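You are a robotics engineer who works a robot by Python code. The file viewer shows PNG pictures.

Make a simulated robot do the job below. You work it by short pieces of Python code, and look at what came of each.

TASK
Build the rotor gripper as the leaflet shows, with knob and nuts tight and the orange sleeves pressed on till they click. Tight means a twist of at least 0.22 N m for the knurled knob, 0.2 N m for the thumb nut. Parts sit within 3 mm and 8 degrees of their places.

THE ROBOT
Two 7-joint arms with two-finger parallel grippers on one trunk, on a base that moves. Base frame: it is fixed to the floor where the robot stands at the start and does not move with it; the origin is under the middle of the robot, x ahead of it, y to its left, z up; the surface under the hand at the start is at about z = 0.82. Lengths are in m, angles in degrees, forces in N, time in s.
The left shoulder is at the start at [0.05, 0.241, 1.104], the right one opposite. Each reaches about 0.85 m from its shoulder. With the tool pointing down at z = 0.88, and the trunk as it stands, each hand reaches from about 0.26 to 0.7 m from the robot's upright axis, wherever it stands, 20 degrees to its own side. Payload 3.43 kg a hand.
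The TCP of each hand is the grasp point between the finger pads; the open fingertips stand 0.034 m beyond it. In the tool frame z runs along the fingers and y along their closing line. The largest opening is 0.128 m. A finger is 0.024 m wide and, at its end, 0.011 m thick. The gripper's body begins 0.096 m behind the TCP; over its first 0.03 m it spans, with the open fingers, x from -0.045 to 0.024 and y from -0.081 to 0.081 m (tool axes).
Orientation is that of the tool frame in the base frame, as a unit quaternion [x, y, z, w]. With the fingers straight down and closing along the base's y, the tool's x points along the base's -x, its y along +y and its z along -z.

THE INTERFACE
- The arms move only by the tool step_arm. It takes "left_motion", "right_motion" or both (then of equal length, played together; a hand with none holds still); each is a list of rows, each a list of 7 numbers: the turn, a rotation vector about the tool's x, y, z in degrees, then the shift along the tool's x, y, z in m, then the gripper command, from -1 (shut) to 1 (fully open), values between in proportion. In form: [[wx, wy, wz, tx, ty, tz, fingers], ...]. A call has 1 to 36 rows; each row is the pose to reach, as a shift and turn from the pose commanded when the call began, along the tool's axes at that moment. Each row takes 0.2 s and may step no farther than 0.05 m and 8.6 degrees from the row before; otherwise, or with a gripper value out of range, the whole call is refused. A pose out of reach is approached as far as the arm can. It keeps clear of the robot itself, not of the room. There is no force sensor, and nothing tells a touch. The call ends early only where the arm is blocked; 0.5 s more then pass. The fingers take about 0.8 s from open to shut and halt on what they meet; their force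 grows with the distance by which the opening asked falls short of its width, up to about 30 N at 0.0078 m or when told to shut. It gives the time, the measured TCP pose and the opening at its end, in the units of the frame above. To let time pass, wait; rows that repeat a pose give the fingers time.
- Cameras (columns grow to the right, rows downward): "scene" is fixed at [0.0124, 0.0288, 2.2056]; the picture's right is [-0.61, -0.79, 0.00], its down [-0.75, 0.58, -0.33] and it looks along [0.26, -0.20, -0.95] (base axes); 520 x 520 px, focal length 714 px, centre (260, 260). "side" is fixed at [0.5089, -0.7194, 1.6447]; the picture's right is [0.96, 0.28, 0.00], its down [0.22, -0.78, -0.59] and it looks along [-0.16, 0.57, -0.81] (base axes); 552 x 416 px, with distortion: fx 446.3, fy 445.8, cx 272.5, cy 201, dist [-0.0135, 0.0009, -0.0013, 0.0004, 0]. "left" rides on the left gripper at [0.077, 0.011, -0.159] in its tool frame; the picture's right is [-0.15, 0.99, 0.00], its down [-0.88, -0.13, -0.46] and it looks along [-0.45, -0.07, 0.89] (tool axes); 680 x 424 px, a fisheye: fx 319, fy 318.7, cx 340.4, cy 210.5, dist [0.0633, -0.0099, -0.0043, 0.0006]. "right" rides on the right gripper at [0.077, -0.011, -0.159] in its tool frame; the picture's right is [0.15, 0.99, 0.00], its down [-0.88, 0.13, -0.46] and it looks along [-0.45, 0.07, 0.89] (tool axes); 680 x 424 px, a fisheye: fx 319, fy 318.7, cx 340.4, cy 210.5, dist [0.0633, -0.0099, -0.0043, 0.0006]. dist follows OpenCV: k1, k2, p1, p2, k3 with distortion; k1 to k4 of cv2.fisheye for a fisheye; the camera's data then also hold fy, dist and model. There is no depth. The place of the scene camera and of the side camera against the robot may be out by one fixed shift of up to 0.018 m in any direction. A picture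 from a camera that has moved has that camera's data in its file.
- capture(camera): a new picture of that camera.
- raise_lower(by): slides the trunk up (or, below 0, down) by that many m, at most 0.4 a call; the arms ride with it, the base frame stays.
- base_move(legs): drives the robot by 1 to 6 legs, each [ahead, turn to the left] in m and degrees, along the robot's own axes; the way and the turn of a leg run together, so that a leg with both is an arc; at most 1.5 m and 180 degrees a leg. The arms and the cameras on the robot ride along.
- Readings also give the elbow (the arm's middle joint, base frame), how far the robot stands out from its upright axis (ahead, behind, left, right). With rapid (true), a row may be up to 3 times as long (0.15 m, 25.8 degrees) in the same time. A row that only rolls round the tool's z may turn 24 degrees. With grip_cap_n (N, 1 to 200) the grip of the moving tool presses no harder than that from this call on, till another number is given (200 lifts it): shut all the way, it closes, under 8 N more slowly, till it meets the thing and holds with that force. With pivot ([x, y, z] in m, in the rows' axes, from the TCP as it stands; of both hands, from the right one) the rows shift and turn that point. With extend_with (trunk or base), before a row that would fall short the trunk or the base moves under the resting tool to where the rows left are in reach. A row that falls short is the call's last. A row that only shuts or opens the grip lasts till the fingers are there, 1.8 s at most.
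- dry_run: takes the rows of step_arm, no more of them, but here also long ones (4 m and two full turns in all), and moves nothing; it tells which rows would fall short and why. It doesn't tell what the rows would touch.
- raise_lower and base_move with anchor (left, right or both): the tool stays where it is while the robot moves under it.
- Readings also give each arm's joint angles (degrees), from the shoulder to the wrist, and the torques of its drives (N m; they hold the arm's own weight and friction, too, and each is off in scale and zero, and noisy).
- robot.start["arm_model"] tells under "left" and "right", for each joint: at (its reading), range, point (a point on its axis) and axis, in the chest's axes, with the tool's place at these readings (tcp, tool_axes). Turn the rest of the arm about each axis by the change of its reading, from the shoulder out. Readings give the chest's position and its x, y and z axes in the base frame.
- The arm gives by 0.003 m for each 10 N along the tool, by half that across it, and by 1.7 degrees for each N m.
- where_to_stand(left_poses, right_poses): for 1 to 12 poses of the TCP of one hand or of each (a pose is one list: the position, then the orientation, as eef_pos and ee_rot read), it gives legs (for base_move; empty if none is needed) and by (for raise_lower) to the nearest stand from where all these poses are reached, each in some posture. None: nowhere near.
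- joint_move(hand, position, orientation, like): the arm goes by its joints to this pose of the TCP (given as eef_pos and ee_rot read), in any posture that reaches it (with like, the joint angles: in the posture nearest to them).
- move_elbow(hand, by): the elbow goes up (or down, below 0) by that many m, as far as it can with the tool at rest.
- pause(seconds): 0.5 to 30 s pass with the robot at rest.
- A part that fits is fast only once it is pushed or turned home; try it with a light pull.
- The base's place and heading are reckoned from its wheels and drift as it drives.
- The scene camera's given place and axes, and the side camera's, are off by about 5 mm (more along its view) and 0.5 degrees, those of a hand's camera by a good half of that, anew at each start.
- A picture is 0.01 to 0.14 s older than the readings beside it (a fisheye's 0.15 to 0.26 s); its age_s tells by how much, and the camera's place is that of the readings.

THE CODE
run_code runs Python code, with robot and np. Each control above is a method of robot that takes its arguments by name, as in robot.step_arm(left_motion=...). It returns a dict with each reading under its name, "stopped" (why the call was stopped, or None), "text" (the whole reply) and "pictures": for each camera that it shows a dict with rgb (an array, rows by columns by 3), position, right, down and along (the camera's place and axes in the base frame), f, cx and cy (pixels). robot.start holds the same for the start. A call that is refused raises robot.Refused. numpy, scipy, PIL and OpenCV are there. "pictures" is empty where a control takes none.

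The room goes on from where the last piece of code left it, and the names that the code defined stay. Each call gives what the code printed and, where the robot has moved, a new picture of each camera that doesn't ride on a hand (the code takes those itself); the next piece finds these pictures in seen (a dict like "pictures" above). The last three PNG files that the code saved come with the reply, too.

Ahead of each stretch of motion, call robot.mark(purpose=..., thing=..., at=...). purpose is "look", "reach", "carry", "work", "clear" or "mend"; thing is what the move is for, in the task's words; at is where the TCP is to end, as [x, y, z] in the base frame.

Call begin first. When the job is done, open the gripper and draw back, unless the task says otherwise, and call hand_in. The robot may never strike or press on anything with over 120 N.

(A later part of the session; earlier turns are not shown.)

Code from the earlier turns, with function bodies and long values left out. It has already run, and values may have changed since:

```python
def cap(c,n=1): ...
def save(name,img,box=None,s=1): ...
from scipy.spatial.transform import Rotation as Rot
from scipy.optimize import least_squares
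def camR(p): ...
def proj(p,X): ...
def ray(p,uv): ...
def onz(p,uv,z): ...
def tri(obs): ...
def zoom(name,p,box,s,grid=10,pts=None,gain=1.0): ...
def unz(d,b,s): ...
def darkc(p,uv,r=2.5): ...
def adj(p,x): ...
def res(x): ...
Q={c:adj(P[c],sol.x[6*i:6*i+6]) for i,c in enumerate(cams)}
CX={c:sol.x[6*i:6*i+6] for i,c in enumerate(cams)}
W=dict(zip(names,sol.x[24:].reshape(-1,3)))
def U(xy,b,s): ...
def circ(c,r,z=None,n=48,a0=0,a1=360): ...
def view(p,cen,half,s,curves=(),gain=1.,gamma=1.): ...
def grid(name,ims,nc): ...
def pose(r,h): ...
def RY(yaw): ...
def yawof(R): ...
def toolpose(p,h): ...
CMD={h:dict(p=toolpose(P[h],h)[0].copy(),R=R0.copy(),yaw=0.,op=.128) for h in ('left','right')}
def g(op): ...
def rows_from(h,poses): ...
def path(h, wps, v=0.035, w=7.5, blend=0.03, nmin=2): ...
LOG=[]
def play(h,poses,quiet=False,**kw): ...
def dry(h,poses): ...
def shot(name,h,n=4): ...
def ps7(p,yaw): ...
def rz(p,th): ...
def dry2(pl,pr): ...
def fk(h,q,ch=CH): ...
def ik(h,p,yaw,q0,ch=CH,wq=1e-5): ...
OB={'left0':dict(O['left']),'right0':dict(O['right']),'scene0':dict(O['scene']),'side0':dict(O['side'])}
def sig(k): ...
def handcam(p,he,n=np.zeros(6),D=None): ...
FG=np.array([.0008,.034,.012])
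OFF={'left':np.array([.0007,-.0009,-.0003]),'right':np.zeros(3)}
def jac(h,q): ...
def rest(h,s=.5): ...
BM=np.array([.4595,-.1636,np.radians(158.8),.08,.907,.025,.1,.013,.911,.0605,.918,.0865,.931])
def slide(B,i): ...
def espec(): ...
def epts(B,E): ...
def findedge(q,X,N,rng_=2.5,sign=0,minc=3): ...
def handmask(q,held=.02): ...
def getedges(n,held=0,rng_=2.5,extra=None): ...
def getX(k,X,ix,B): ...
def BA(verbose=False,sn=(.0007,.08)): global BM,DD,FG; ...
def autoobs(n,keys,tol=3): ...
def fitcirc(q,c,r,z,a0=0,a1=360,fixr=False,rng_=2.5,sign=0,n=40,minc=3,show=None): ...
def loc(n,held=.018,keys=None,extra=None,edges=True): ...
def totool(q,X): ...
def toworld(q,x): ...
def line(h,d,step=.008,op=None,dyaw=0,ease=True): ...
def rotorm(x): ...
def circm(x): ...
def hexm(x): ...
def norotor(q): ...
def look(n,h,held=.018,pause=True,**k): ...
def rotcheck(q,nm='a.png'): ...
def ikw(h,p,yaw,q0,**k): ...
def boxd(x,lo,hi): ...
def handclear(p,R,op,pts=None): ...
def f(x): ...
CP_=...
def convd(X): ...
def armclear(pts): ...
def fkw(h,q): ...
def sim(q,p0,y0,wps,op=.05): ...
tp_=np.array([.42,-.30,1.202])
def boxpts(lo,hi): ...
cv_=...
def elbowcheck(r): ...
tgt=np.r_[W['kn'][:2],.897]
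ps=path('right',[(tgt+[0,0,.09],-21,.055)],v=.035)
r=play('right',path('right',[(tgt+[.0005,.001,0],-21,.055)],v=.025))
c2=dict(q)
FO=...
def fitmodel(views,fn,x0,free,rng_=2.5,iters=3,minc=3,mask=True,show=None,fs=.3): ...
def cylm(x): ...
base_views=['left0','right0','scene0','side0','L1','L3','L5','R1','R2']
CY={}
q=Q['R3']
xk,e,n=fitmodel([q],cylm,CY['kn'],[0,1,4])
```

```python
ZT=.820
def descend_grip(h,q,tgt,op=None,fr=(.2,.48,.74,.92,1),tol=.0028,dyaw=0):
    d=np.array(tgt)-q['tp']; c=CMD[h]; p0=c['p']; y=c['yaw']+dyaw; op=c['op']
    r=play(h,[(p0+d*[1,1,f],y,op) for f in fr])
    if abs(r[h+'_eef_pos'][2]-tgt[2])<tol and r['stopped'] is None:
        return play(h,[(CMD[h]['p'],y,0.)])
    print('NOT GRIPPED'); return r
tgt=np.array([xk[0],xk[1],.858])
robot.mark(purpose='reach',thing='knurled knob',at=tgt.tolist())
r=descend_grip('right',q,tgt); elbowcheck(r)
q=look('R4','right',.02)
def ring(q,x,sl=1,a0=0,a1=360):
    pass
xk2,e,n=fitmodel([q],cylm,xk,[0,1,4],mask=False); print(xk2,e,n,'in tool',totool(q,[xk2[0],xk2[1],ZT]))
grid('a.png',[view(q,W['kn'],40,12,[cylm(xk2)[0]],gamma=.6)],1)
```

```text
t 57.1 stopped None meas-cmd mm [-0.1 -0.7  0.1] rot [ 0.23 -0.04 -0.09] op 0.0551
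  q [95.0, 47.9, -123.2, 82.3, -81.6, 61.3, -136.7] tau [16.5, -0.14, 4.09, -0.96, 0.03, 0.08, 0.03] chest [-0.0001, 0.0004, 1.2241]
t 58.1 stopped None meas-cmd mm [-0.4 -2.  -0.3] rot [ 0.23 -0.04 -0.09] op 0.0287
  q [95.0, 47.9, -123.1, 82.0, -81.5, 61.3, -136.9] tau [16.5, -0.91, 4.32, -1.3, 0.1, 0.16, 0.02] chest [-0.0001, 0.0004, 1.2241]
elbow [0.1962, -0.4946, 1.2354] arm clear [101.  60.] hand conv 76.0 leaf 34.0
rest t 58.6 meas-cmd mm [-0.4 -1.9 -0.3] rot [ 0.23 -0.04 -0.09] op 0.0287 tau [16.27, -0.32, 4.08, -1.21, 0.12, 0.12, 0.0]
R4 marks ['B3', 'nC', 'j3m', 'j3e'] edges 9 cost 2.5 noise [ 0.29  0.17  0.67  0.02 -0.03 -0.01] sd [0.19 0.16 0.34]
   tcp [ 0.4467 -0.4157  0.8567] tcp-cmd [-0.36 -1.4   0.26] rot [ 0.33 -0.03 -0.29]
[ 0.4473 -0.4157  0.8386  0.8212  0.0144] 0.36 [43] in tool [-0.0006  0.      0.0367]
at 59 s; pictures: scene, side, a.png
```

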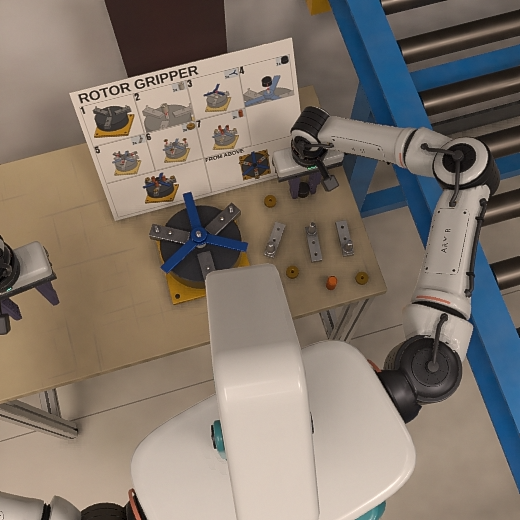

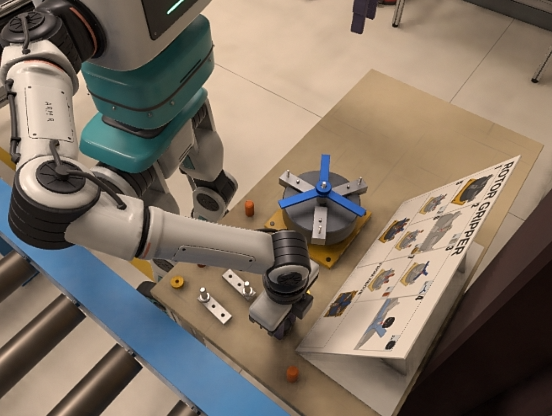

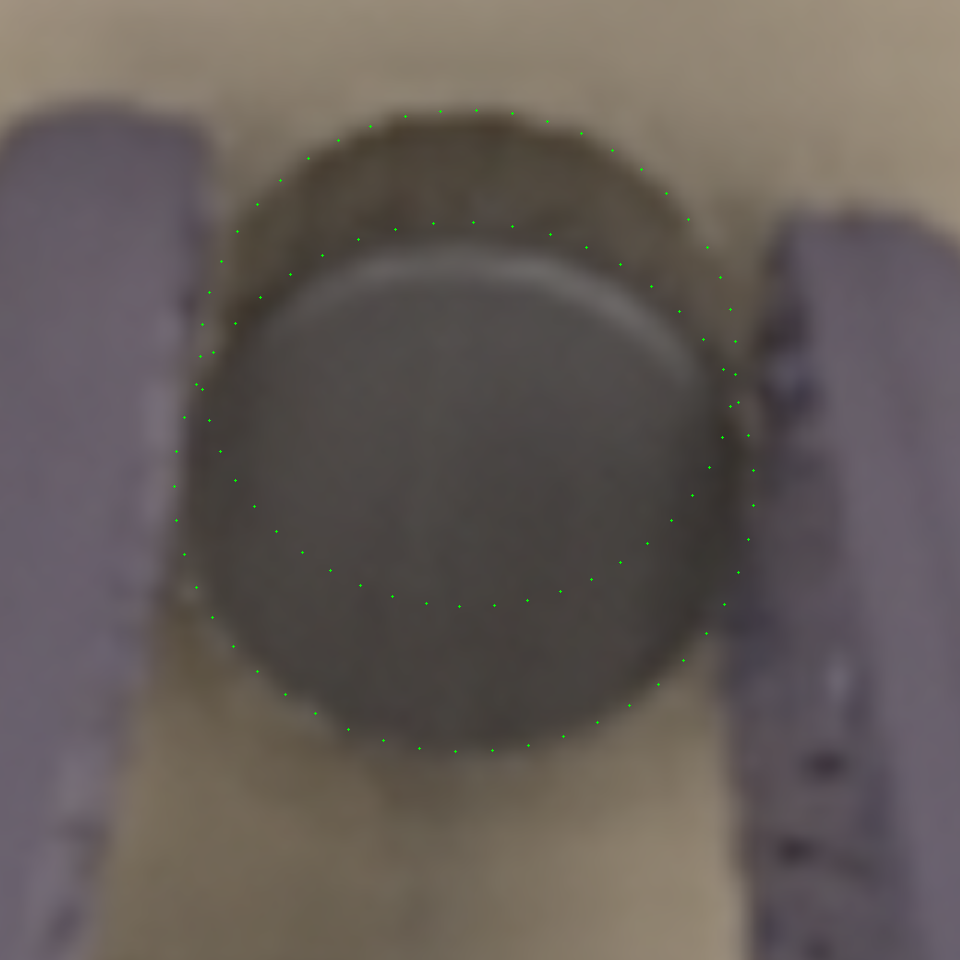

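```python
kn_t=np.array([-.0006,0,.0367])
CMD['right']['R']=Rot.from_rotvec([.25,.03,-.22],degrees=True).as_matrix()@RY(-21)
OFF['right']=np.array([-.0003,-.0012,.0008])
yw=36
tgt=np.r_[BM[:2],.9625]-RY(yw)@kn_t; t=tgt-OFF['right']; p0=CMD['right']['p']
robot.mark(purpose='carry',thing='knurled knob',at=tgt.tolist())
ps=path('right',[(p0+[-.005,.01,.09],-21,0),(np.array([.445,-.31,1.025]),5,0),(t+[0,0,.02],yw,0)],v=.035,blend=.06)
ps+=[(t+[0,0,z],yw,0) for z in (.012,.006,.002,0)]
dry('right',ps)
r=play('right',ps); print([l for l in r['text'].split('\n') if 'allow' in l])
q=look('R5','right',.02)
print('knob bottom - centre',(toworld(q,kn_t)-np.r_[BM[:2],.9577])*1000)
c=toworld(q,kn_t)
grid('a.png',[view(q,c,150,2.6,[],gamma=.6),view(q,c,30,13,[cylm([c[0],c[1],c[2]+.0186,c[2]+.0012,.0144])[0]],gamma=.6)],2)
```

```text
every row is in reach
t 62.1 stopped None meas-cmd mm [-0.6  1.1 -0.1] rot [-0.29  0.15  0.47] op 0.0287
  q [105.6, 22.3, -109.6, 91.1, -75.5, 76.9, -161.0] tau [17.1, 0.17, 4.68, -2.23, 0.03, 0.12, 0.02] chest [-0.0001, -0.0003, 1.225]
["right joints allow a turn about the tool's z of: [350.0, -10.0]"]
rest t 62.6 meas-cmd mm [-0.7  1.1  0. ] rot [-0.29  0.15  0.47] op 0.0287 tau [17.93, 0.08, 4.53, -2.11, 0.07, 0.2, 0.0]
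R5 marks ['B1', 'nC'] edges 82 cost 14.9 noise [ 0.56  0.38 -0.31  0.03  0.05 -0.08] sd [0.2  0.18 0.27]
   tcp [ 0.4581 -0.1605  0.9983] tcp-cmd [-0.67  2.18 -0.06] rot [-0.27  0.24  0.28]
knob bottom - centre [-0.526   3.213   3.9338]
at 63 s; pictures: scene, side, a.png
```

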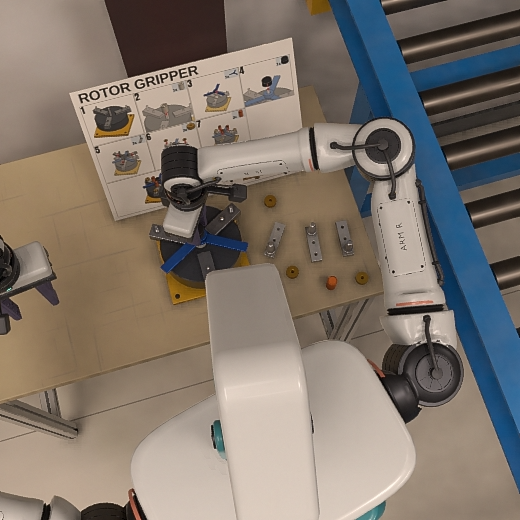

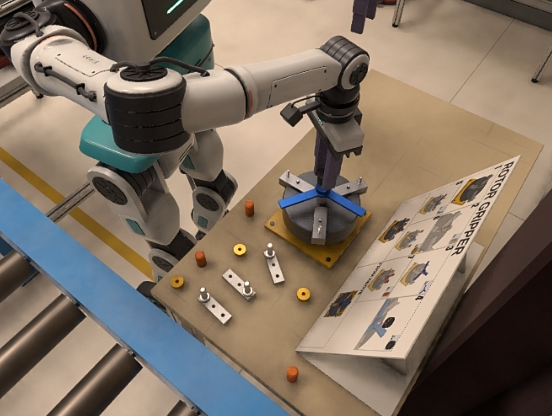

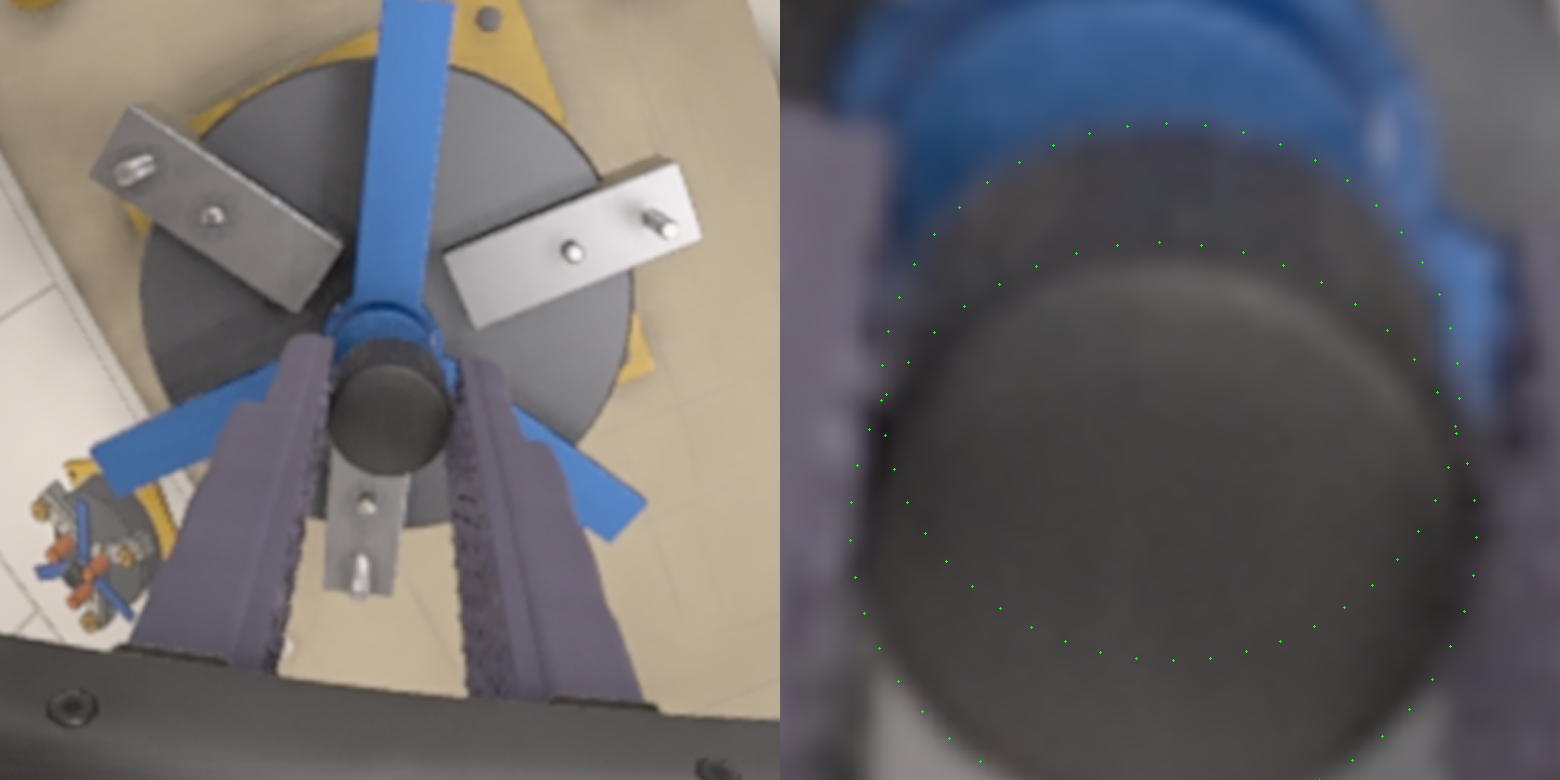

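```python
def err(q,pt,goal): 
    e=toworld(q,pt)-np.array(goal); print('   part - goal mm',np.round(e*1000,2)); return e
CMD['right']['R']=Rot.from_rotvec([-.22,.15,.25],degrees=True).as_matrix()@RY(yw)
e=err(q,kn_t,np.r_[BM[:2],.9592]); p0=CMD['right']['p']
r=play('right',[(p0-e*[1,1,.3],yw,0),(p0-e,yw,0)])
q=look('R6','right',.02); e=err(q,kn_t,np.r_[BM[:2],.9577])
```

```text
part - goal mm [-0.53  3.21  2.43]
t 63.4 stopped None meas-cmd mm [-1.  -0.2 -1.2] rot [ 0.18 -0.18 -0.11] op 0.0287
  q [105.4, 23.2, -109.7, 91.6, -75.9, 76.3, -160.8] tau [17.32, 0.1, 4.53, -1.95, 0.03, 0.16, 0.02] chest [-0.0, -0.0002, 1.225]
rest t 63.9 meas-cmd mm [-1.  -0.1 -1.1] rot [ 0.07 -0.22 -0.11] op 0.0287 tau [17.5, -0.14, 4.57, -1.96, 0.08, 0.17, -0.01]
R6 marks ['B1', 'nC'] edges 86 cost 15.3 noise [ 0.51 -0.31  0.06  0.03  0.06 -0.08] sd [0.2  0.18 0.26]
   tcp [ 0.4585 -0.1646  0.996 ] tcp-cmd [-0.78  1.34  0.03] rot [ 0.11 -0.11 -0.23]
   part - goal mm [ 0.12 -0.6   1.6 ]
at 64 s; pictures: scene, side
```

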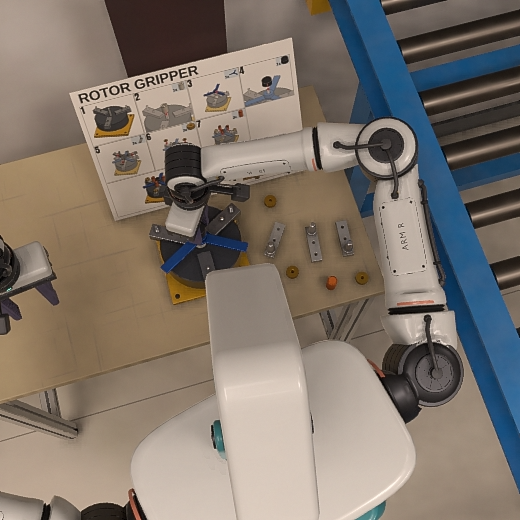

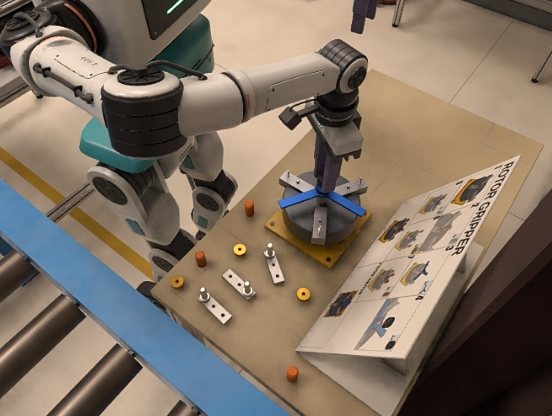

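```python
p0=CMD['right']['p']; c=np.array([-.0001,.0004,0])
r=play('right',[(p0+c+[0,0,-z],yw,0) for z in (.001,.0025,.004,.0055)])
q=look('R7','right',.02); e=err(q,kn_t,np.r_[BM[:2],.9577])
```

```text
t 65.0 stopped None meas-cmd mm [-1.4  0.3 -1.9] rot [ 0.14 -0.07 -0.11] op 0.0287
  q [104.8, 23.1, -110.0, 91.6, -76.4, 75.8, -160.6] tau [17.61, -0.1, 4.93, -1.39, 0.02, 0.13, 0.06] chest [0.0002, -0.0004, 1.225]
rest t 65.5 meas-cmd mm [-1.4  0.3 -1.9] rot [ 0.07 -0.22 -0.11] op 0.0287 tau [18.03, -0.16, 4.92, -1.48, 0.28, 0.21, 0.02]
R7 marks ['B1', 'nC'] edges 88 cost 17.3 noise [-0.02  2.13 -0.15  0.03  0.09 -0.07] sd [0.22 0.18 0.24]
   tcp [ 0.4584 -0.1639  0.9899] tcp-cmd [-0.83  1.58 -0.52] rot [ 0.14 -0.   -0.2 ]
   part - goal mm [-0.1   0.06 -4.46]
at 66 s; pictures: scene, side
```

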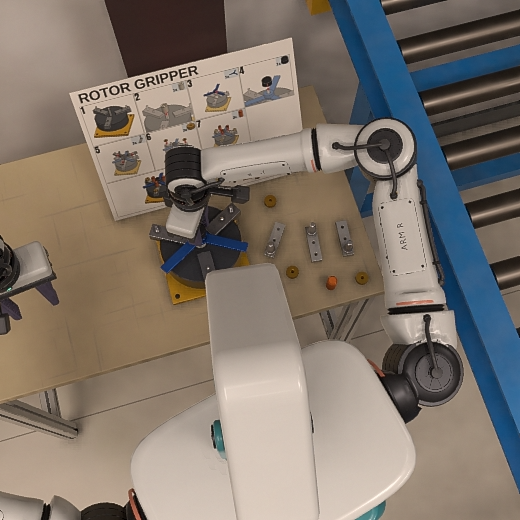

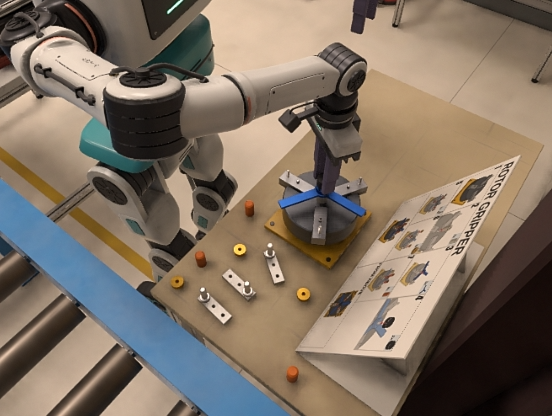

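```python
p0=CMD['right']['p']
r=play('right',[(p0+[0,0,-z],yw,0) for z in (.0015,.003,.0045)])
q=look('R8','right',.02); e=err(q,kn_t,np.r_[BM[:2],.948])
```

```text
t 66.3 stopped None meas-cmd mm [-1.5  0.3  2.6] rot [ 0.18 -0.18 -0.11] op 0.0287
  q [104.7, 23.2, -109.9, 91.6, -76.5, 75.7, -160.6] tau [12.45, -0.19, 2.54, -1.17, 0.04, 0.33, 0.01] chest [-0.0006, -0.0, 1.2252]
rest t 66.8 meas-cmd mm [-1.5  0.3  2.6] rot [ 0.07 -0.22 -0.11] op 0.0287 tau [13.44, 0.33, 2.67, -0.76, 0.12, 0.28, 0.01]
R8 marks ['B1', 'nC'] edges 88 cost 17.2 noise [-0.04  2.19 -0.19  0.03  0.11 -0.03] sd [0.24 0.18 0.24]
   tcp [ 0.4584 -0.164   0.9899] tcp-cmd [-0.84  1.54  3.98] rot [ 0.21 -0.06 -0.17]
   part - goal mm [-0.08  0.06  5.25]
at 67 s; pictures: scene, side
```

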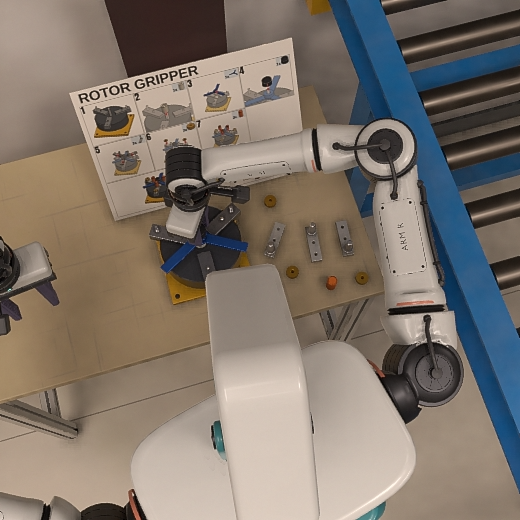

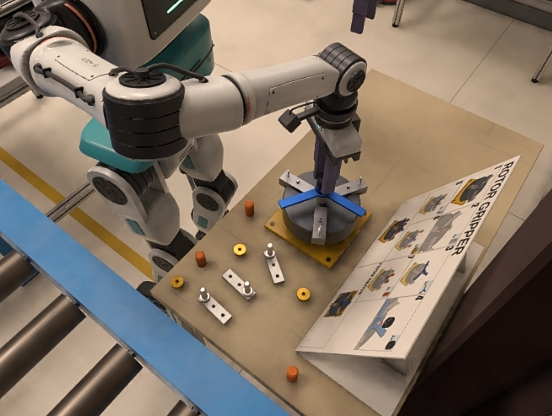

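```python
def turn(h,deg,piv,dz=0,step=20,op=None,first=None,**kw):
    # deg>0: clockwise seen from above; dz>0: down
    c=CMD[h]; op=c['op'] if op is None else op; n=int(np.ceil(abs(deg)/step-1e-9))
    fr=(np.arange(n)+1)/n
    if n>=4:
        v=np.ones(n+1); v[0]=.5; v[-1]=.5; fr=np.cumsum(v)/v.sum()
    rows=[[0,0,float(deg*f),0,0,float(dz*f),g(op)] for f in fr]
    piv=np.array([piv[0],piv[1],0.])
    r=robot.step_arm(**{h+'_motion':rows},pivot=piv.tolist(),**kw)
    R2=c['R']@Rot.from_euler('z',deg,degrees=True).as_matrix()
    CMD[h]=dict(p=c['p']+c['R']@(piv+[0,0,dz])-R2@piv,R=R2,yaw=c['yaw']-deg,op=op); c=CMD[h]
    pm,Rm=pose(r,h); LOG.append((h,dict(c),r))
    print('t',r['t'],'stopped',r['stopped'],'meas-cmd mm',np.round((pm-c['p'])*1000,1),'rot',np.round(Rot.from_matrix(Rm@c['R'].T).as_rotvec(degrees=True),2),'op',r[h+'_opening'],'q7',r[h+'_joint angles'][6],'tau',r[h+'_joint torques'])
    if r['stopped']: print(r['text'])
    return r
robot.mark(purpose='work',thing='knurled knob',at=[BM[0],BM[1],.985])
r=turn('right',120,kn_t,dz=-.0005,step=15,grip_cap_n=20)
q=look('R9','right',.02); e=err(q,kn_t,np.r_[BM[:2],.948])
c=toworld(q,kn_t)
grid('a.png',[view(q,c,150,2.6,[],gamma=.6),view(q,c,30,13,[cylm([c[0],c[1],c[2]+.0186,c[2]+.0012,.0144])[0]],gamma=.6)],2)
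```

```text
t 69.0 stopped None meas-cmd mm [-0.6  1.6  2.2] rot [-0.14 -0.33 -0.09] op 0.0288 q7 -42.5 tau [14.25, 0.35, 2.64, -1.26, 0.28, 0.28, 0.01]
rest t 69.5 meas-cmd mm [-0.6  1.6  2.1] rot [-0.06 -0.41  0.  ] op 0.0288 tau [14.06, -0.12, 2.95, -1.95, 0.19, 0.5, 0.04]
R9 marks ['B2', 'nB', 'nC', 'j2e', 'j2m'] edges 86 cost 14.3 noise [-0.52 -0.25 -0.18  0.03  0.03  0.09] sd [0.16 0.15 0.24]
   tcp [ 0.4588 -0.1627  0.9895] tcp-cmd [-0.8   1.9   3.08] rot [-0.1  -0.41  0.04]
   part - goal mm [0.19 0.23 4.84]
at 69 s; pictures: scene, side, a.png
```

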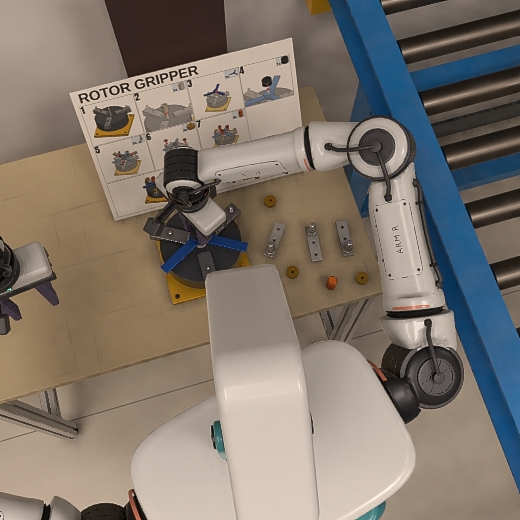

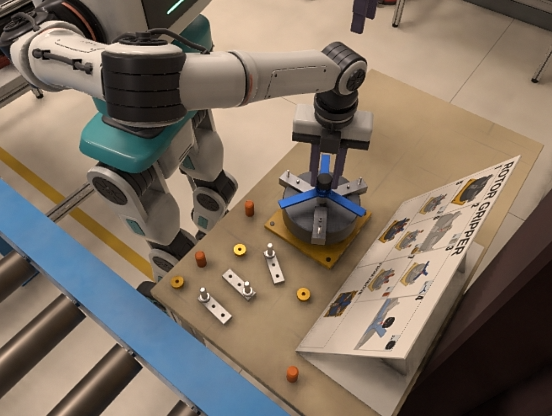

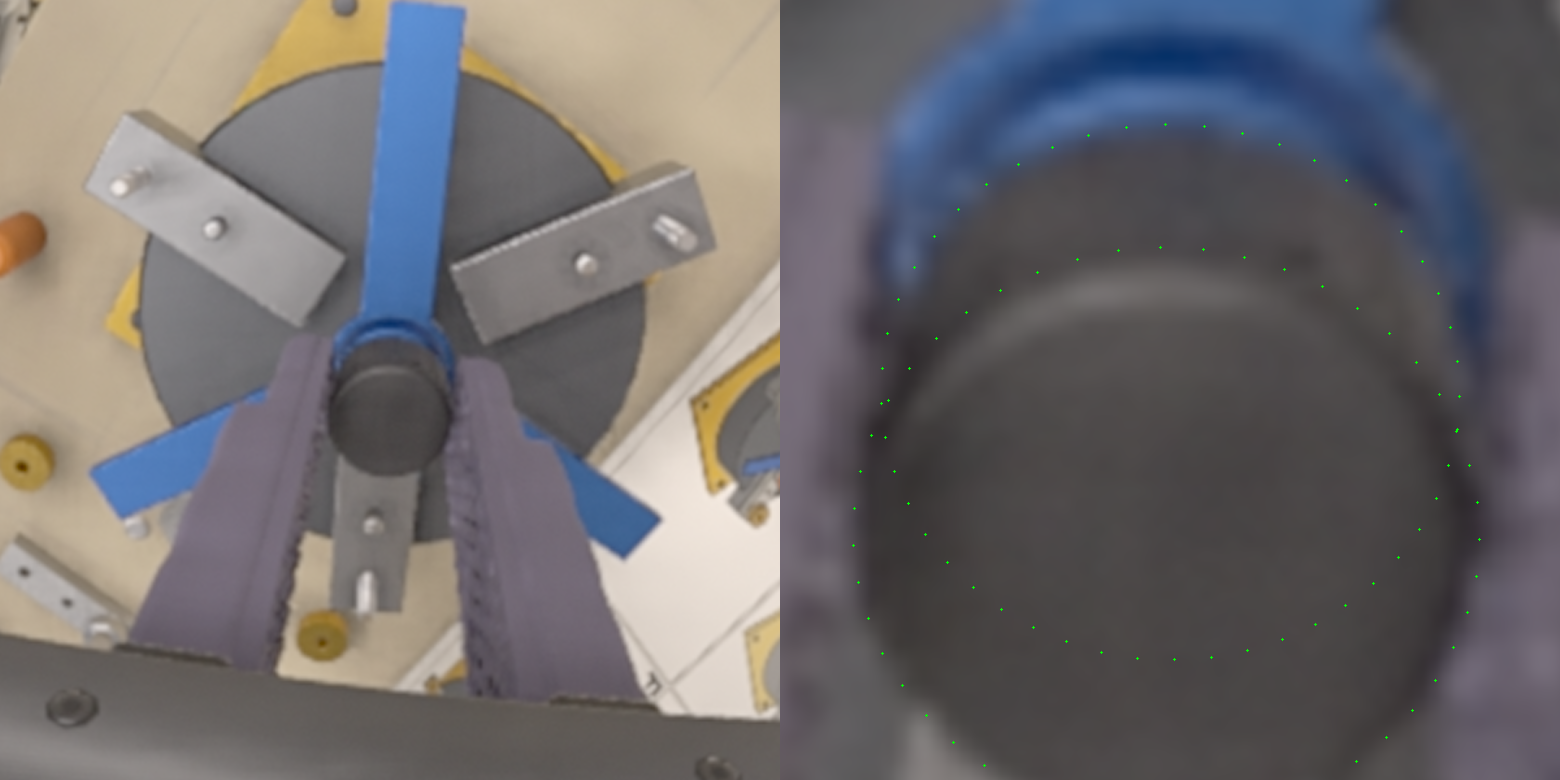

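```python
r=turn('right',208,kn_t,dz=0,step=22)
q=look('R10','right',.02); e=err(q,kn_t,np.r_[BM[:2],.948])
c=toworld(q,kn_t)
grid('a.png',[view(q,c,150,2.6,[],gamma=.6),view(q,c,30,13,[cylm([c[0],c[1],c[2]+.0186,c[2]+.0012,.0144])[0]],gamma=.6)],2)
```

```text
t 72.0 stopped None meas-cmd mm [-1.2  1.4  0.7] rot [-0.28 -0.19  0.24] op 0.0288 q7 160.3 tau [15.19, 0.21, 2.84, -2.81, 0.18, 0.0, 0.05]
rest t 72.5 meas-cmd mm [-1.2  1.4  0.7] rot [-0.28 -0.19  0.24] op 0.0288 tau [14.79, 0.03, 2.81, -3.04, 0.05, 0.03, 0.02]
R10 marks [] edges 69 cost 12.1 noise [-0.67  2.04  0.05  0.01  0.02 -0.07] sd [0.18 0.17 0.29]
   tcp [ 0.4587 -0.1642  0.9884] tcp-cmd [-0.79  1.53  1.93] rot [-0.27 -0.06  0.09]
   part - goal mm [-0.03 -0.26  3.69]
at 72 s; pictures: scene, side, a.png
```

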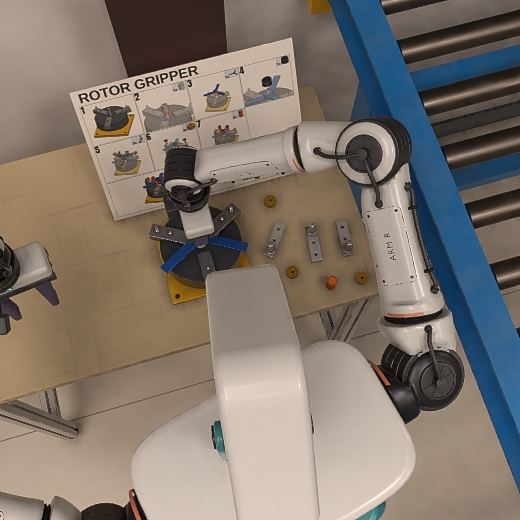

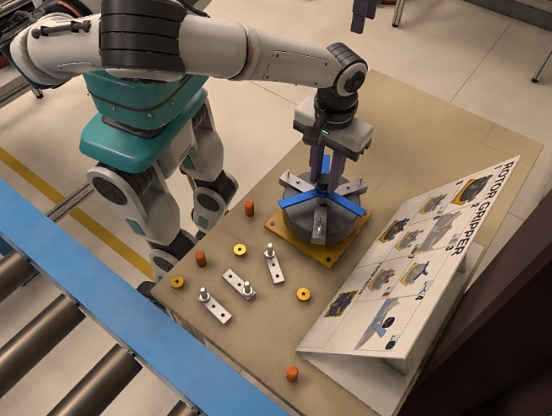

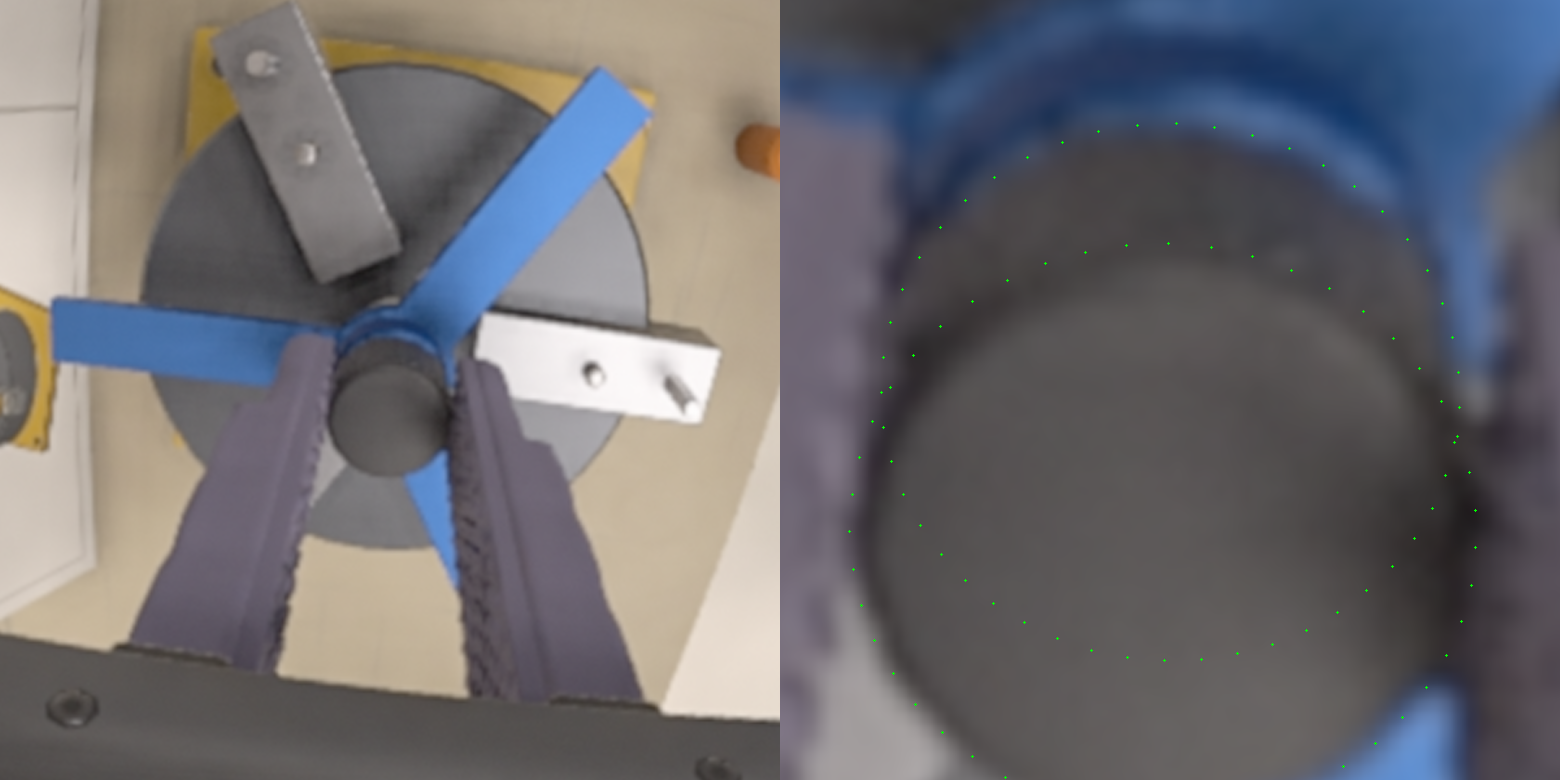

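```python
def rewind(h,deg,piv,opw,dz=0,step=23.5):
    c=CMD[h]; n=int(np.ceil(deg/step)); v=np.ones(n+1); v[0]=.5; v[-1]=.5; fr=np.cumsum(v)/v.sum()
    rows=[]
    if abs(dz)>1e-4: rows.append([0,0,0,0,0,float(dz),-1.])
    rows+=[[0,0,0,0,0,float(dz),g(opw)]]+[[0,0,float(-deg*f),0,0,float(dz),g(opw)] for f in fr]
    rows+=[[0,0,float(-deg),0,0,float(dz),-1.]]
    piv=np.array([piv[0],piv[1],0.])
    r=robot.step_arm(**{h+'_motion':rows},pivot=piv.tolist())
    R2=c['R']@Rot.from_euler('z',-deg,degrees=True).as_matrix()
    CMD[h]=dict(p=c['p']+c['R']@(piv+[0,0,dz])-R2@piv,R=R2,yaw=c['yaw']+deg,op=0.); c=CMD[h]
    pm,Rm=pose(r,h); LOG.append((h,dict(c),r))
    print('rewound t',r['t'],'stopped',r['stopped'],'meas-cmd mm',np.round((pm-c['p'])*1000,1),'op',r[h+'_opening'],'q',r[h+'_joint angles'],'tau',r[h+'_joint torques'])
    if r['stopped']: print(r['text'])
    return r
def t7(r): return r['right_joint torques'][6]
r=rewind('right',328,kn_t,.042,dz=-.002)
q=look('R11','right',.02,pause=False); e=err(q,kn_t,np.r_[BM[:2],.948])
if abs(r['right_opening']-.0288)<.001:
    for d in (165,163):
        r=turn('right',d,kn_t,dz=.0015*d/360,step=22)
        if abs(t7(r))>.15: break
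q=look('R12','right',.02); e=err(q,kn_t,np.r_[BM[:2],.948])
c=toworld(q,kn_t)
grid('a.png',[view(q,c,150,2.6,[],gamma=.6),view(q,c,30,13,[cylm([c[0],c[1],c[2]+.0186,c[2]+.0012,.0144])[0]],gamma=.6)],2)
```

```text
rewound t 77.7 stopped None meas-cmd mm [-2.7  1.3 -0.1] op 0.0291 q [99.5, 24.2, -103.2, 91.6, -81.8, 80.7, -159.3] tau [17.81, -0.28, 4.59, -1.21, -0.04, 0.2, -0.03]
R11 marks ['B1', 'nC'] edges 88 cost 16.9 noise [-0.48  1.46 -0.17  0.04  0.08 -0.06] sd [0.21 0.18 0.24]
   tcp [ 0.4581 -0.1639  0.9886] tcp-cmd [-1.13  1.65  0.13] rot [-0.28 -0.08 -0.16]
   part - goal mm [-0.35 -0.15  3.89]
t 80.2 stopped None meas-cmd mm [-1.6  0.1 -1.2] rot [ 0.14 -0.57 -0.43] op 0.0292 q7 4.3 tau [16.01, 0.8, 3.27, -0.63, 0.44, 1.12, 0.07]
t 82.3 stopped None meas-cmd mm [-0.5 -0.1 -0.8] rot [ 0.03 -0.25 -0.17] op 0.0292 q7 161.6 tau [16.56, -0.29, 3.52, -2.28, 0.71, 0.18, 0.07]
rest t 82.8 meas-cmd mm [-0.5 -0.1 -0.8] rot [-0.16 -0.38 -0.17] op 0.0292 tau [16.33, -0.16, 3.84, -2.36, 0.59, 0.23, 0.03]
R12 marks [] edges 68 cost 10.4 noise [-0.56  0.8   0.76  0.02  0.02 -0.03] sd [0.18 0.17 0.3 ]
   tcp [ 0.4585 -0.1643  0.9871] tcp-cmd [-0.98  1.39  0.04] rot [-0.22 -0.24 -0.33]
   part - goal mm [-0.1  -0.36  2.44]
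at 83 s; pictures: scene, side, a.png
```

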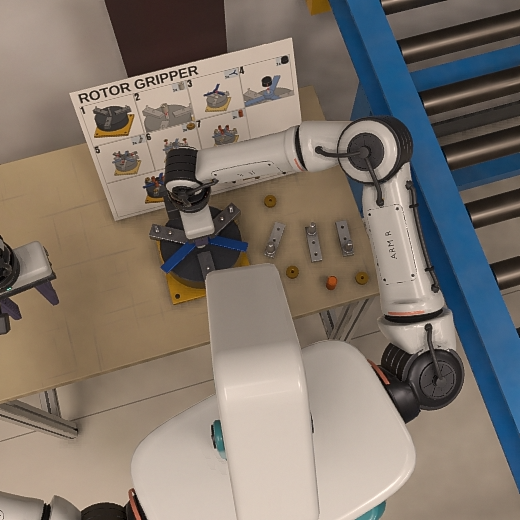

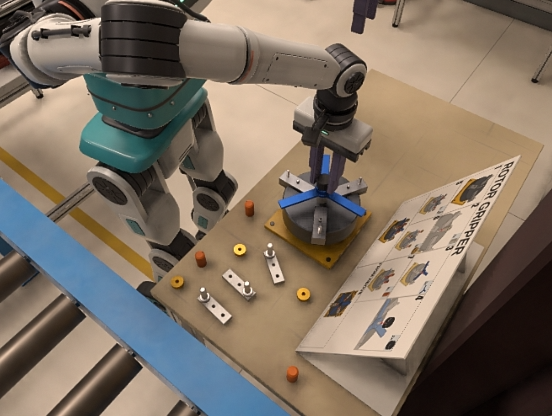

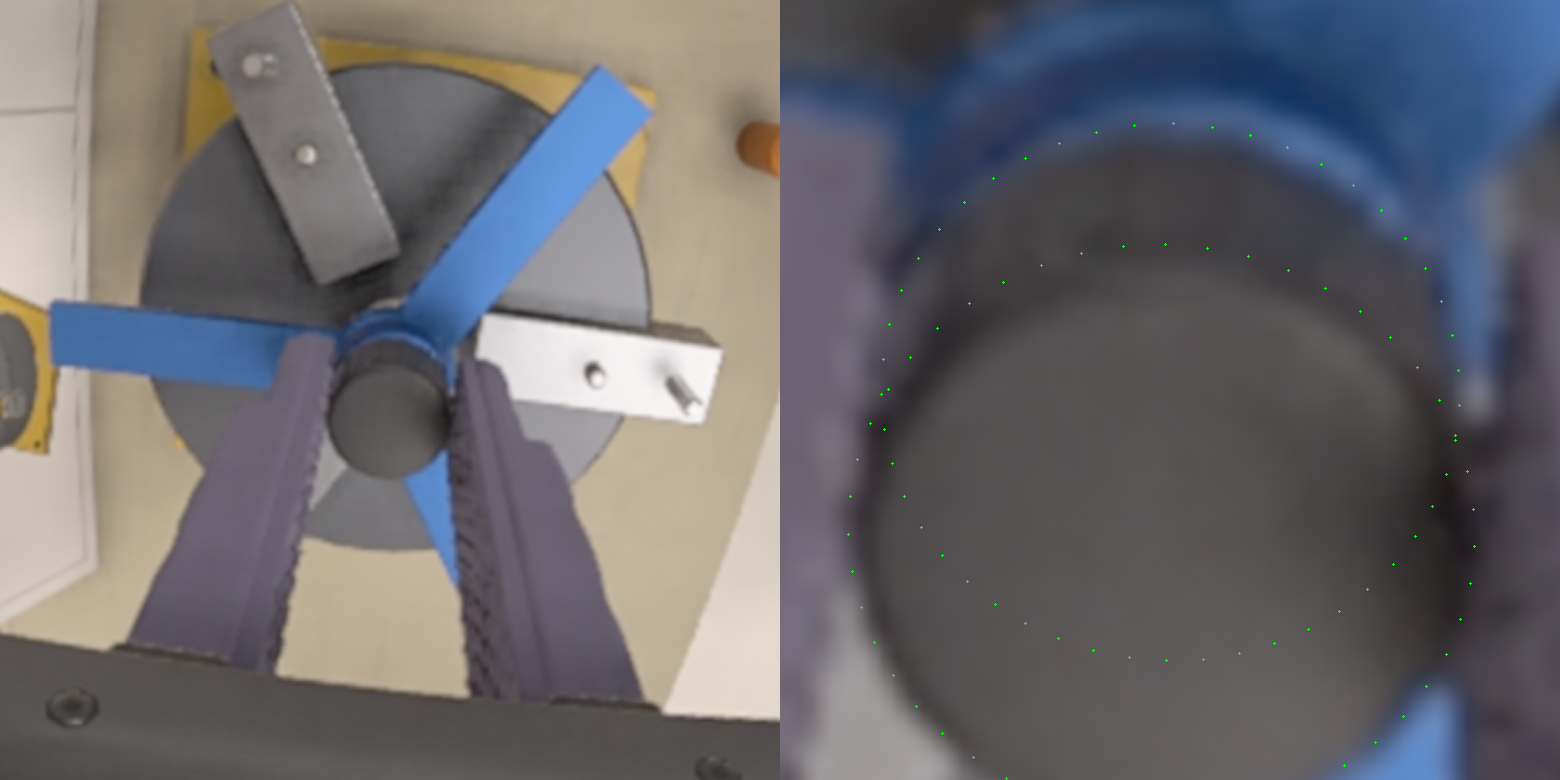

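```python
r=rewind('right',328,kn_t,.042)
for d in (164,82,82):
    r=turn('right',d,kn_t,dz=.0015*d/360,step=22)
    if abs(t7(r))>.15: break
q=look('R13','right',.02); e=err(q,kn_t,np.r_[BM[:2],.948])
c=toworld(q,kn_t)
sd=adj(cap('side',3),CX['side']); ql=look('L18','left',0,pause=False)
cy=[cylm([BM[0],BM[1],.9666,.9492,.0144])[0]]
grid('a.png',[view(q,c,30,13,[cylm([c[0],c[1],c[2]+.0186,c[2]+.0012,.0144])[0]],gamma=.6),view(sd,c,18,21.6,cy,gamma=.6),view(ql,c,18,21.6,cy,gamma=.6)],2)
```

```text
rewound t 87.6 stopped None meas-cmd mm [-1.  -0.3 -0.1] op 0.0292 q [100.2, 24.5, -103.8, 92.1, -81.3, 80.1, -159.5] tau [17.08, 0.34, 4.72, -1.72, 0.2, 0.12, -0.04]
t 89.8 stopped None meas-cmd mm [-0.2  2.3 -0.9] rot [ 0.15 -0.31 -0.2 ] op 0.0291 q7 3.2 tau [17.63, 0.39, 3.71, -1.45, 0.03, 0.7, 0.05]
t 91.1 stopped None meas-cmd mm [-0.6  0.6 -1.2] rot [-0.2  -0.3  -0.27] op 0.0291 q7 83.7 tau [15.88, 0.17, 3.26, -1.25, 0.51, 0.7, 0.06]
t 92.5 stopped None meas-cmd mm [-0.5 -0.5 -0.7] rot [-0.09 -0.06 -0.17] op 0.0291 q7 161.6 tau [16.7, 0.17, 3.23, -3.24, 0.41, 0.26, 0.04]
rest t 93.0 meas-cmd mm [-0.5 -0.5 -0.7] rot [-0.09 -0.06 -0.17] op 0.0291 tau [17.12, 0.52, 3.57, -2.98, 0.05, 0.15, 0.02]
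R13 marks [] edges 69 cost 14.5 noise [-1.71  1.42 -1.3   0.01  0.04 -0.1 ] sd [0.19 0.17 0.3 ]
   tcp [ 0.4584 -0.1647  0.9858] tcp-cmd [-1.06  1.02  0.06] rot [-0.1  -0.06 -0.18]
   part - goal mm [-0.29 -0.66  1.09]
L18 marks ['B1', 'B2', 'nA', 'nB', 'j3m', 'j2e', 'j2m', 'j1m', 'j1e'] edges 50 cost 19.9 noise [ 0.22  0.25  0.09 -0.02 -0.03  0.03] sd [0.49 0.5  0.61]
   tcp [0.4601 0.1398 1.1496] tcp-cmd [ 0.07 -0.22 -0.45] rot [ 0.12  0.1  -0.21]
at 93 s; pictures: scene, side, a.png
```

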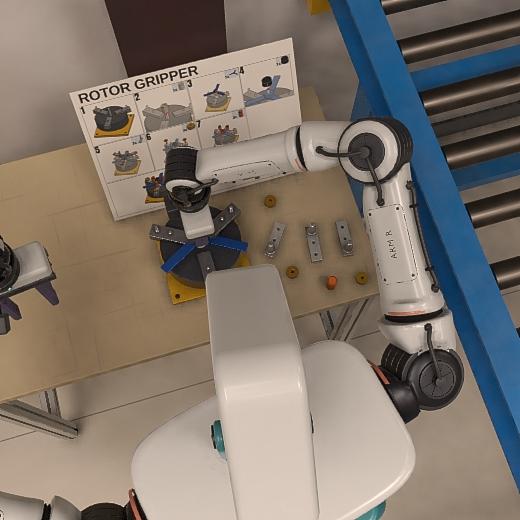

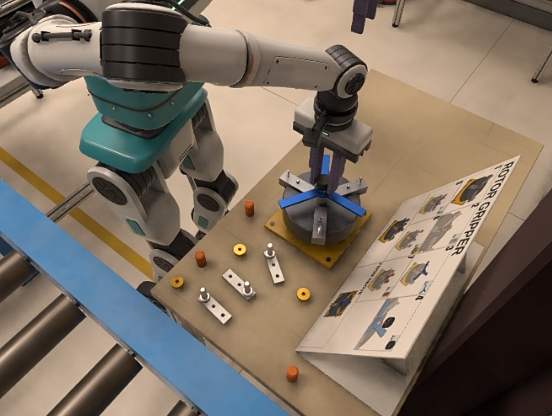

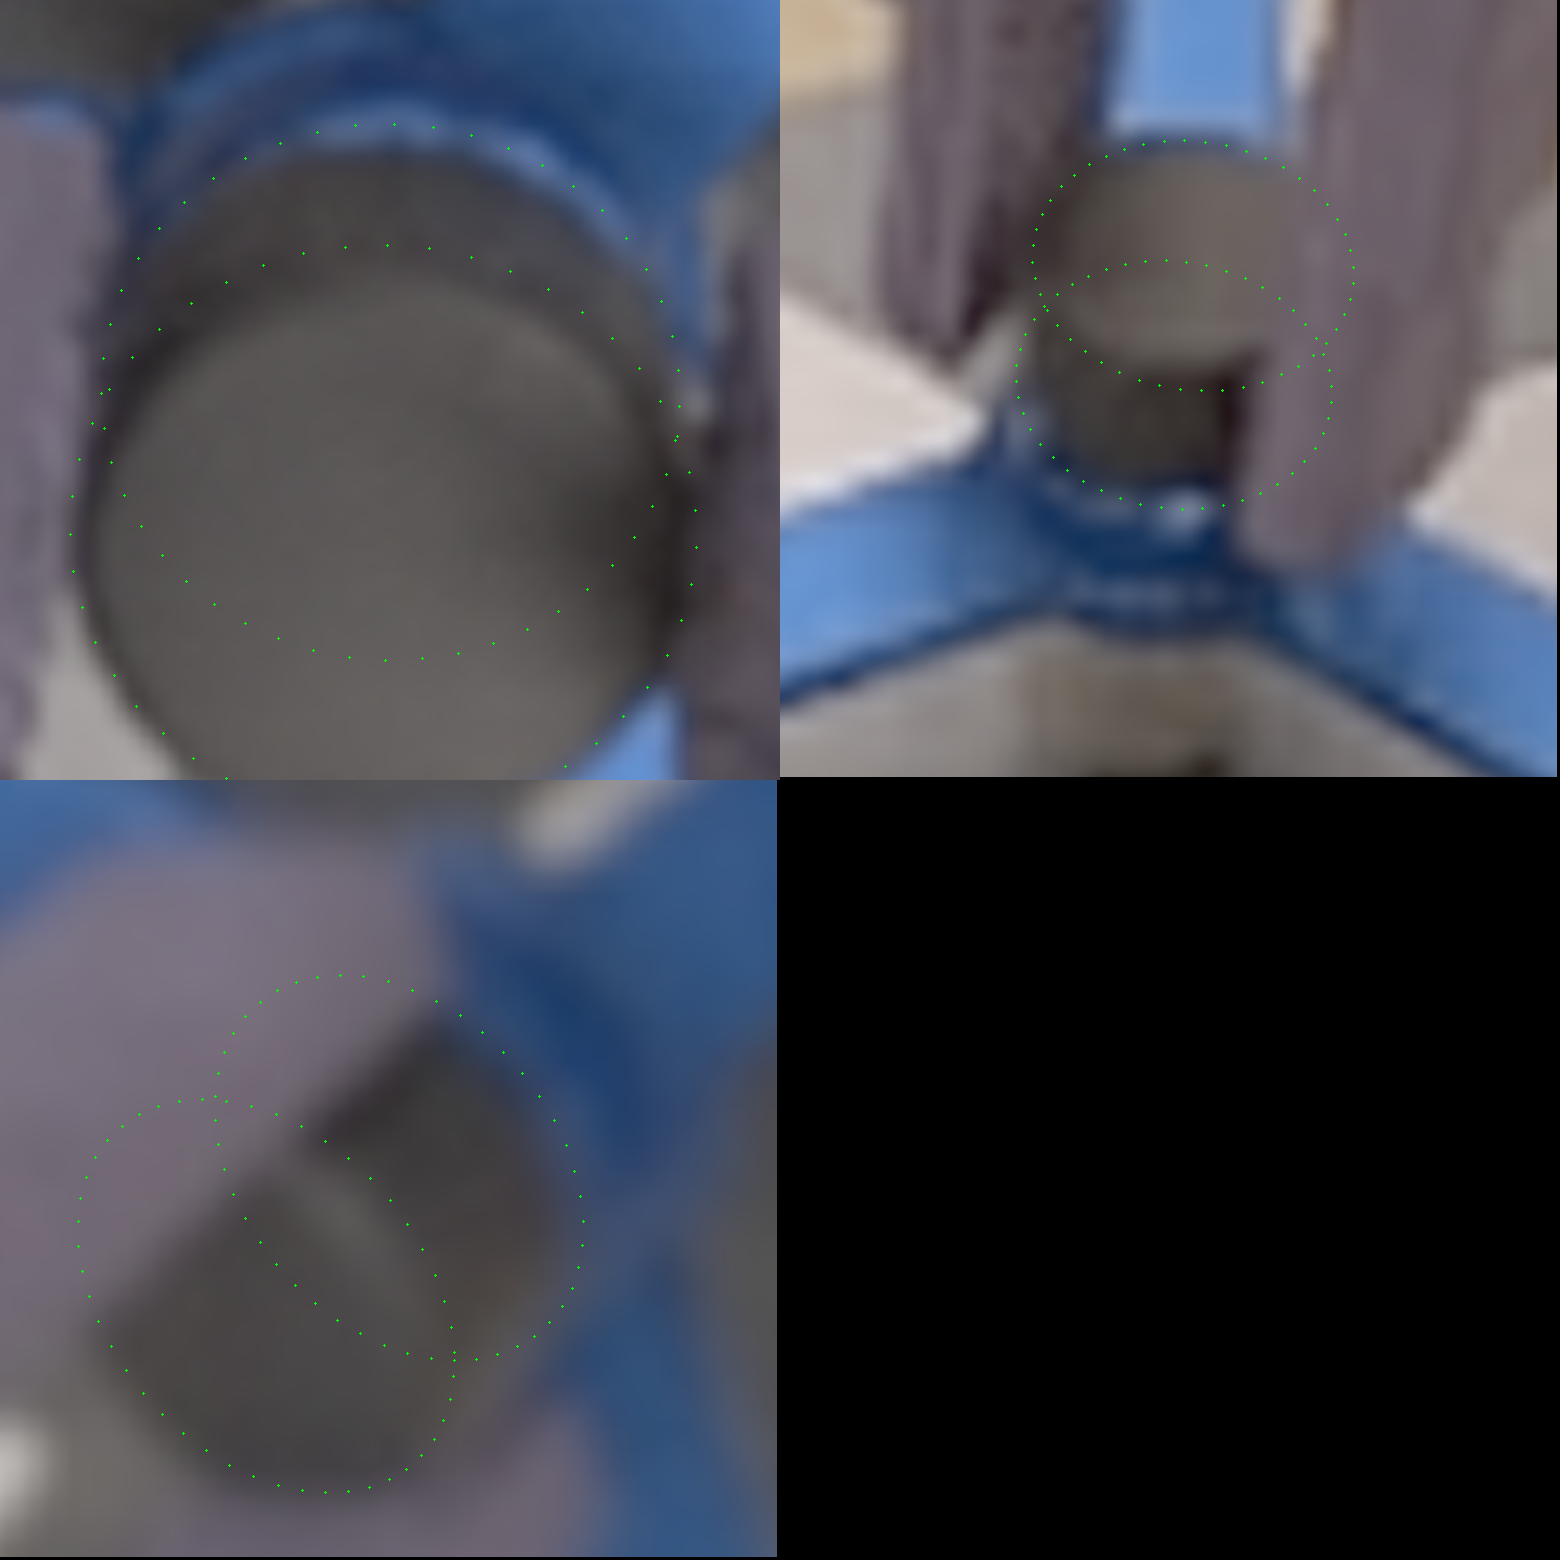

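```python
for n in ['R5','R6','R7','R8','R9','R10','R11','R12','R13']:
    pass
BA()
def knobz(q,z0=.953):
    y=np.radians(yawof(q['tR']))
    def m(x,which):
        a=y+np.radians(np.linspace(-40,40,15))+(np.pi if which==0 else 0); N=np.stack([np.cos(a),np.sin(a),0*a],1)
        return np.array([BM[0],BM[1],x[0]])+N*.0144,N,np.zeros(len(a))
    a=fitmodel([q],lambda x:m(x,0),[z0],[0],mask=False,minc=2,rng_=1.5); b=fitmodel([q],lambda x:m(x,1),[z0+.0174],[0],mask=False,minc=2,rng_=2.)
    return a[0][0]-.0012,b[0][0]-.0186,a[1:],b[1:]
ims=[]
for n in ['R7','R8','R9','R10','R11','R12','R13']:
    q=Q[n]; print(n,'hand',round(toworld(q,kn_t)[2],4),(toworld(q,kn_t)[:2]-BM[:2])*1000,knobz(q))
    ims.append(view(q,np.r_[BM[:2],.956],36,6,[cylm([BM[0],BM[1],.9666,.9492,.0144])[0]],gamma=.6))
grid('a.png',ims,4)
```

```text
cost 356.2 2191
HE L [-0.24  2.    3.73 -0.23 -0.48 -0.24] [0.38 0.26 1.14 0.05 0.07 0.06]
HE R [-1.41  3.2   4.31  0.06  0.23  0.04] [0.35 0.26 1.13 0.06 0.06 0.07]
FG [0.0006 0.0334 0.0116] DD [ 0.08 -0.24  0.09  0.   -0.01 -0.05]
BM [ 0.4596 -0.1639  2.772   0.0799  0.899   0.0243  0.0997  0.0128  0.9108  0.0603  0.9167  0.0858  0.93  ] 158.822981411878 
 sd [0.28 0.23 1.17 0.1  1.15 0.07 0.13 0.04 1.14 0.27 1.25 0.39 1.29]
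  outlier R2 B2 [ 0.8586 -0.4712]
  outlier R9 B2 [-0.0152 -0.688 ]
  outlier L18 B1 [ 1.0016 -0.1204]
  outlier L18 nA [0.4977 0.7404]
R7 hand 0.9534 [-0.577  -0.4653] (np.float64(0.9514713178850879), np.float64(0.9524066876970166), (0.2, [15]), (0.15, [15]))
R8 hand 0.9534 [-0.5663 -0.4756] (np.float64(0.9514621251450617), np.float64(0.952355220516791), (0.18, [15]), (0.16, [15]))
R9 hand 0.953 [-0.075   0.8919] (np.float64(0.9503804568441426), np.float64(0.9518745767920264), (0.23, [15]), (0.14, [14]))
R10 hand 0.9518 [-0.1482 -0.9502] (np.float64(0.9501225268815362), np.float64(0.9508883680284842), (0.44, [15]), (0.16, [15]))
R11 hand 0.9521 [-0.8226 -0.6535] (np.float64(0.9507078313544628), np.float64(0.9513418775195932), (0.23, [15]), (0.12, [15]))
R12 hand 0.9506 [-0.2368 -1.021 ] (np.float64(0.9498267623525252), np.float64(0.9501512911664438), (0.35, [15]), (0.16, [15]))
R13 hand 0.9493 [-0.415  -1.3416] (np.float64(0.9487286740868942), np.float64(0.948793921643409), (0.31, [15]), (0.13, [15]))
at 93 s; pictures: a.png
```

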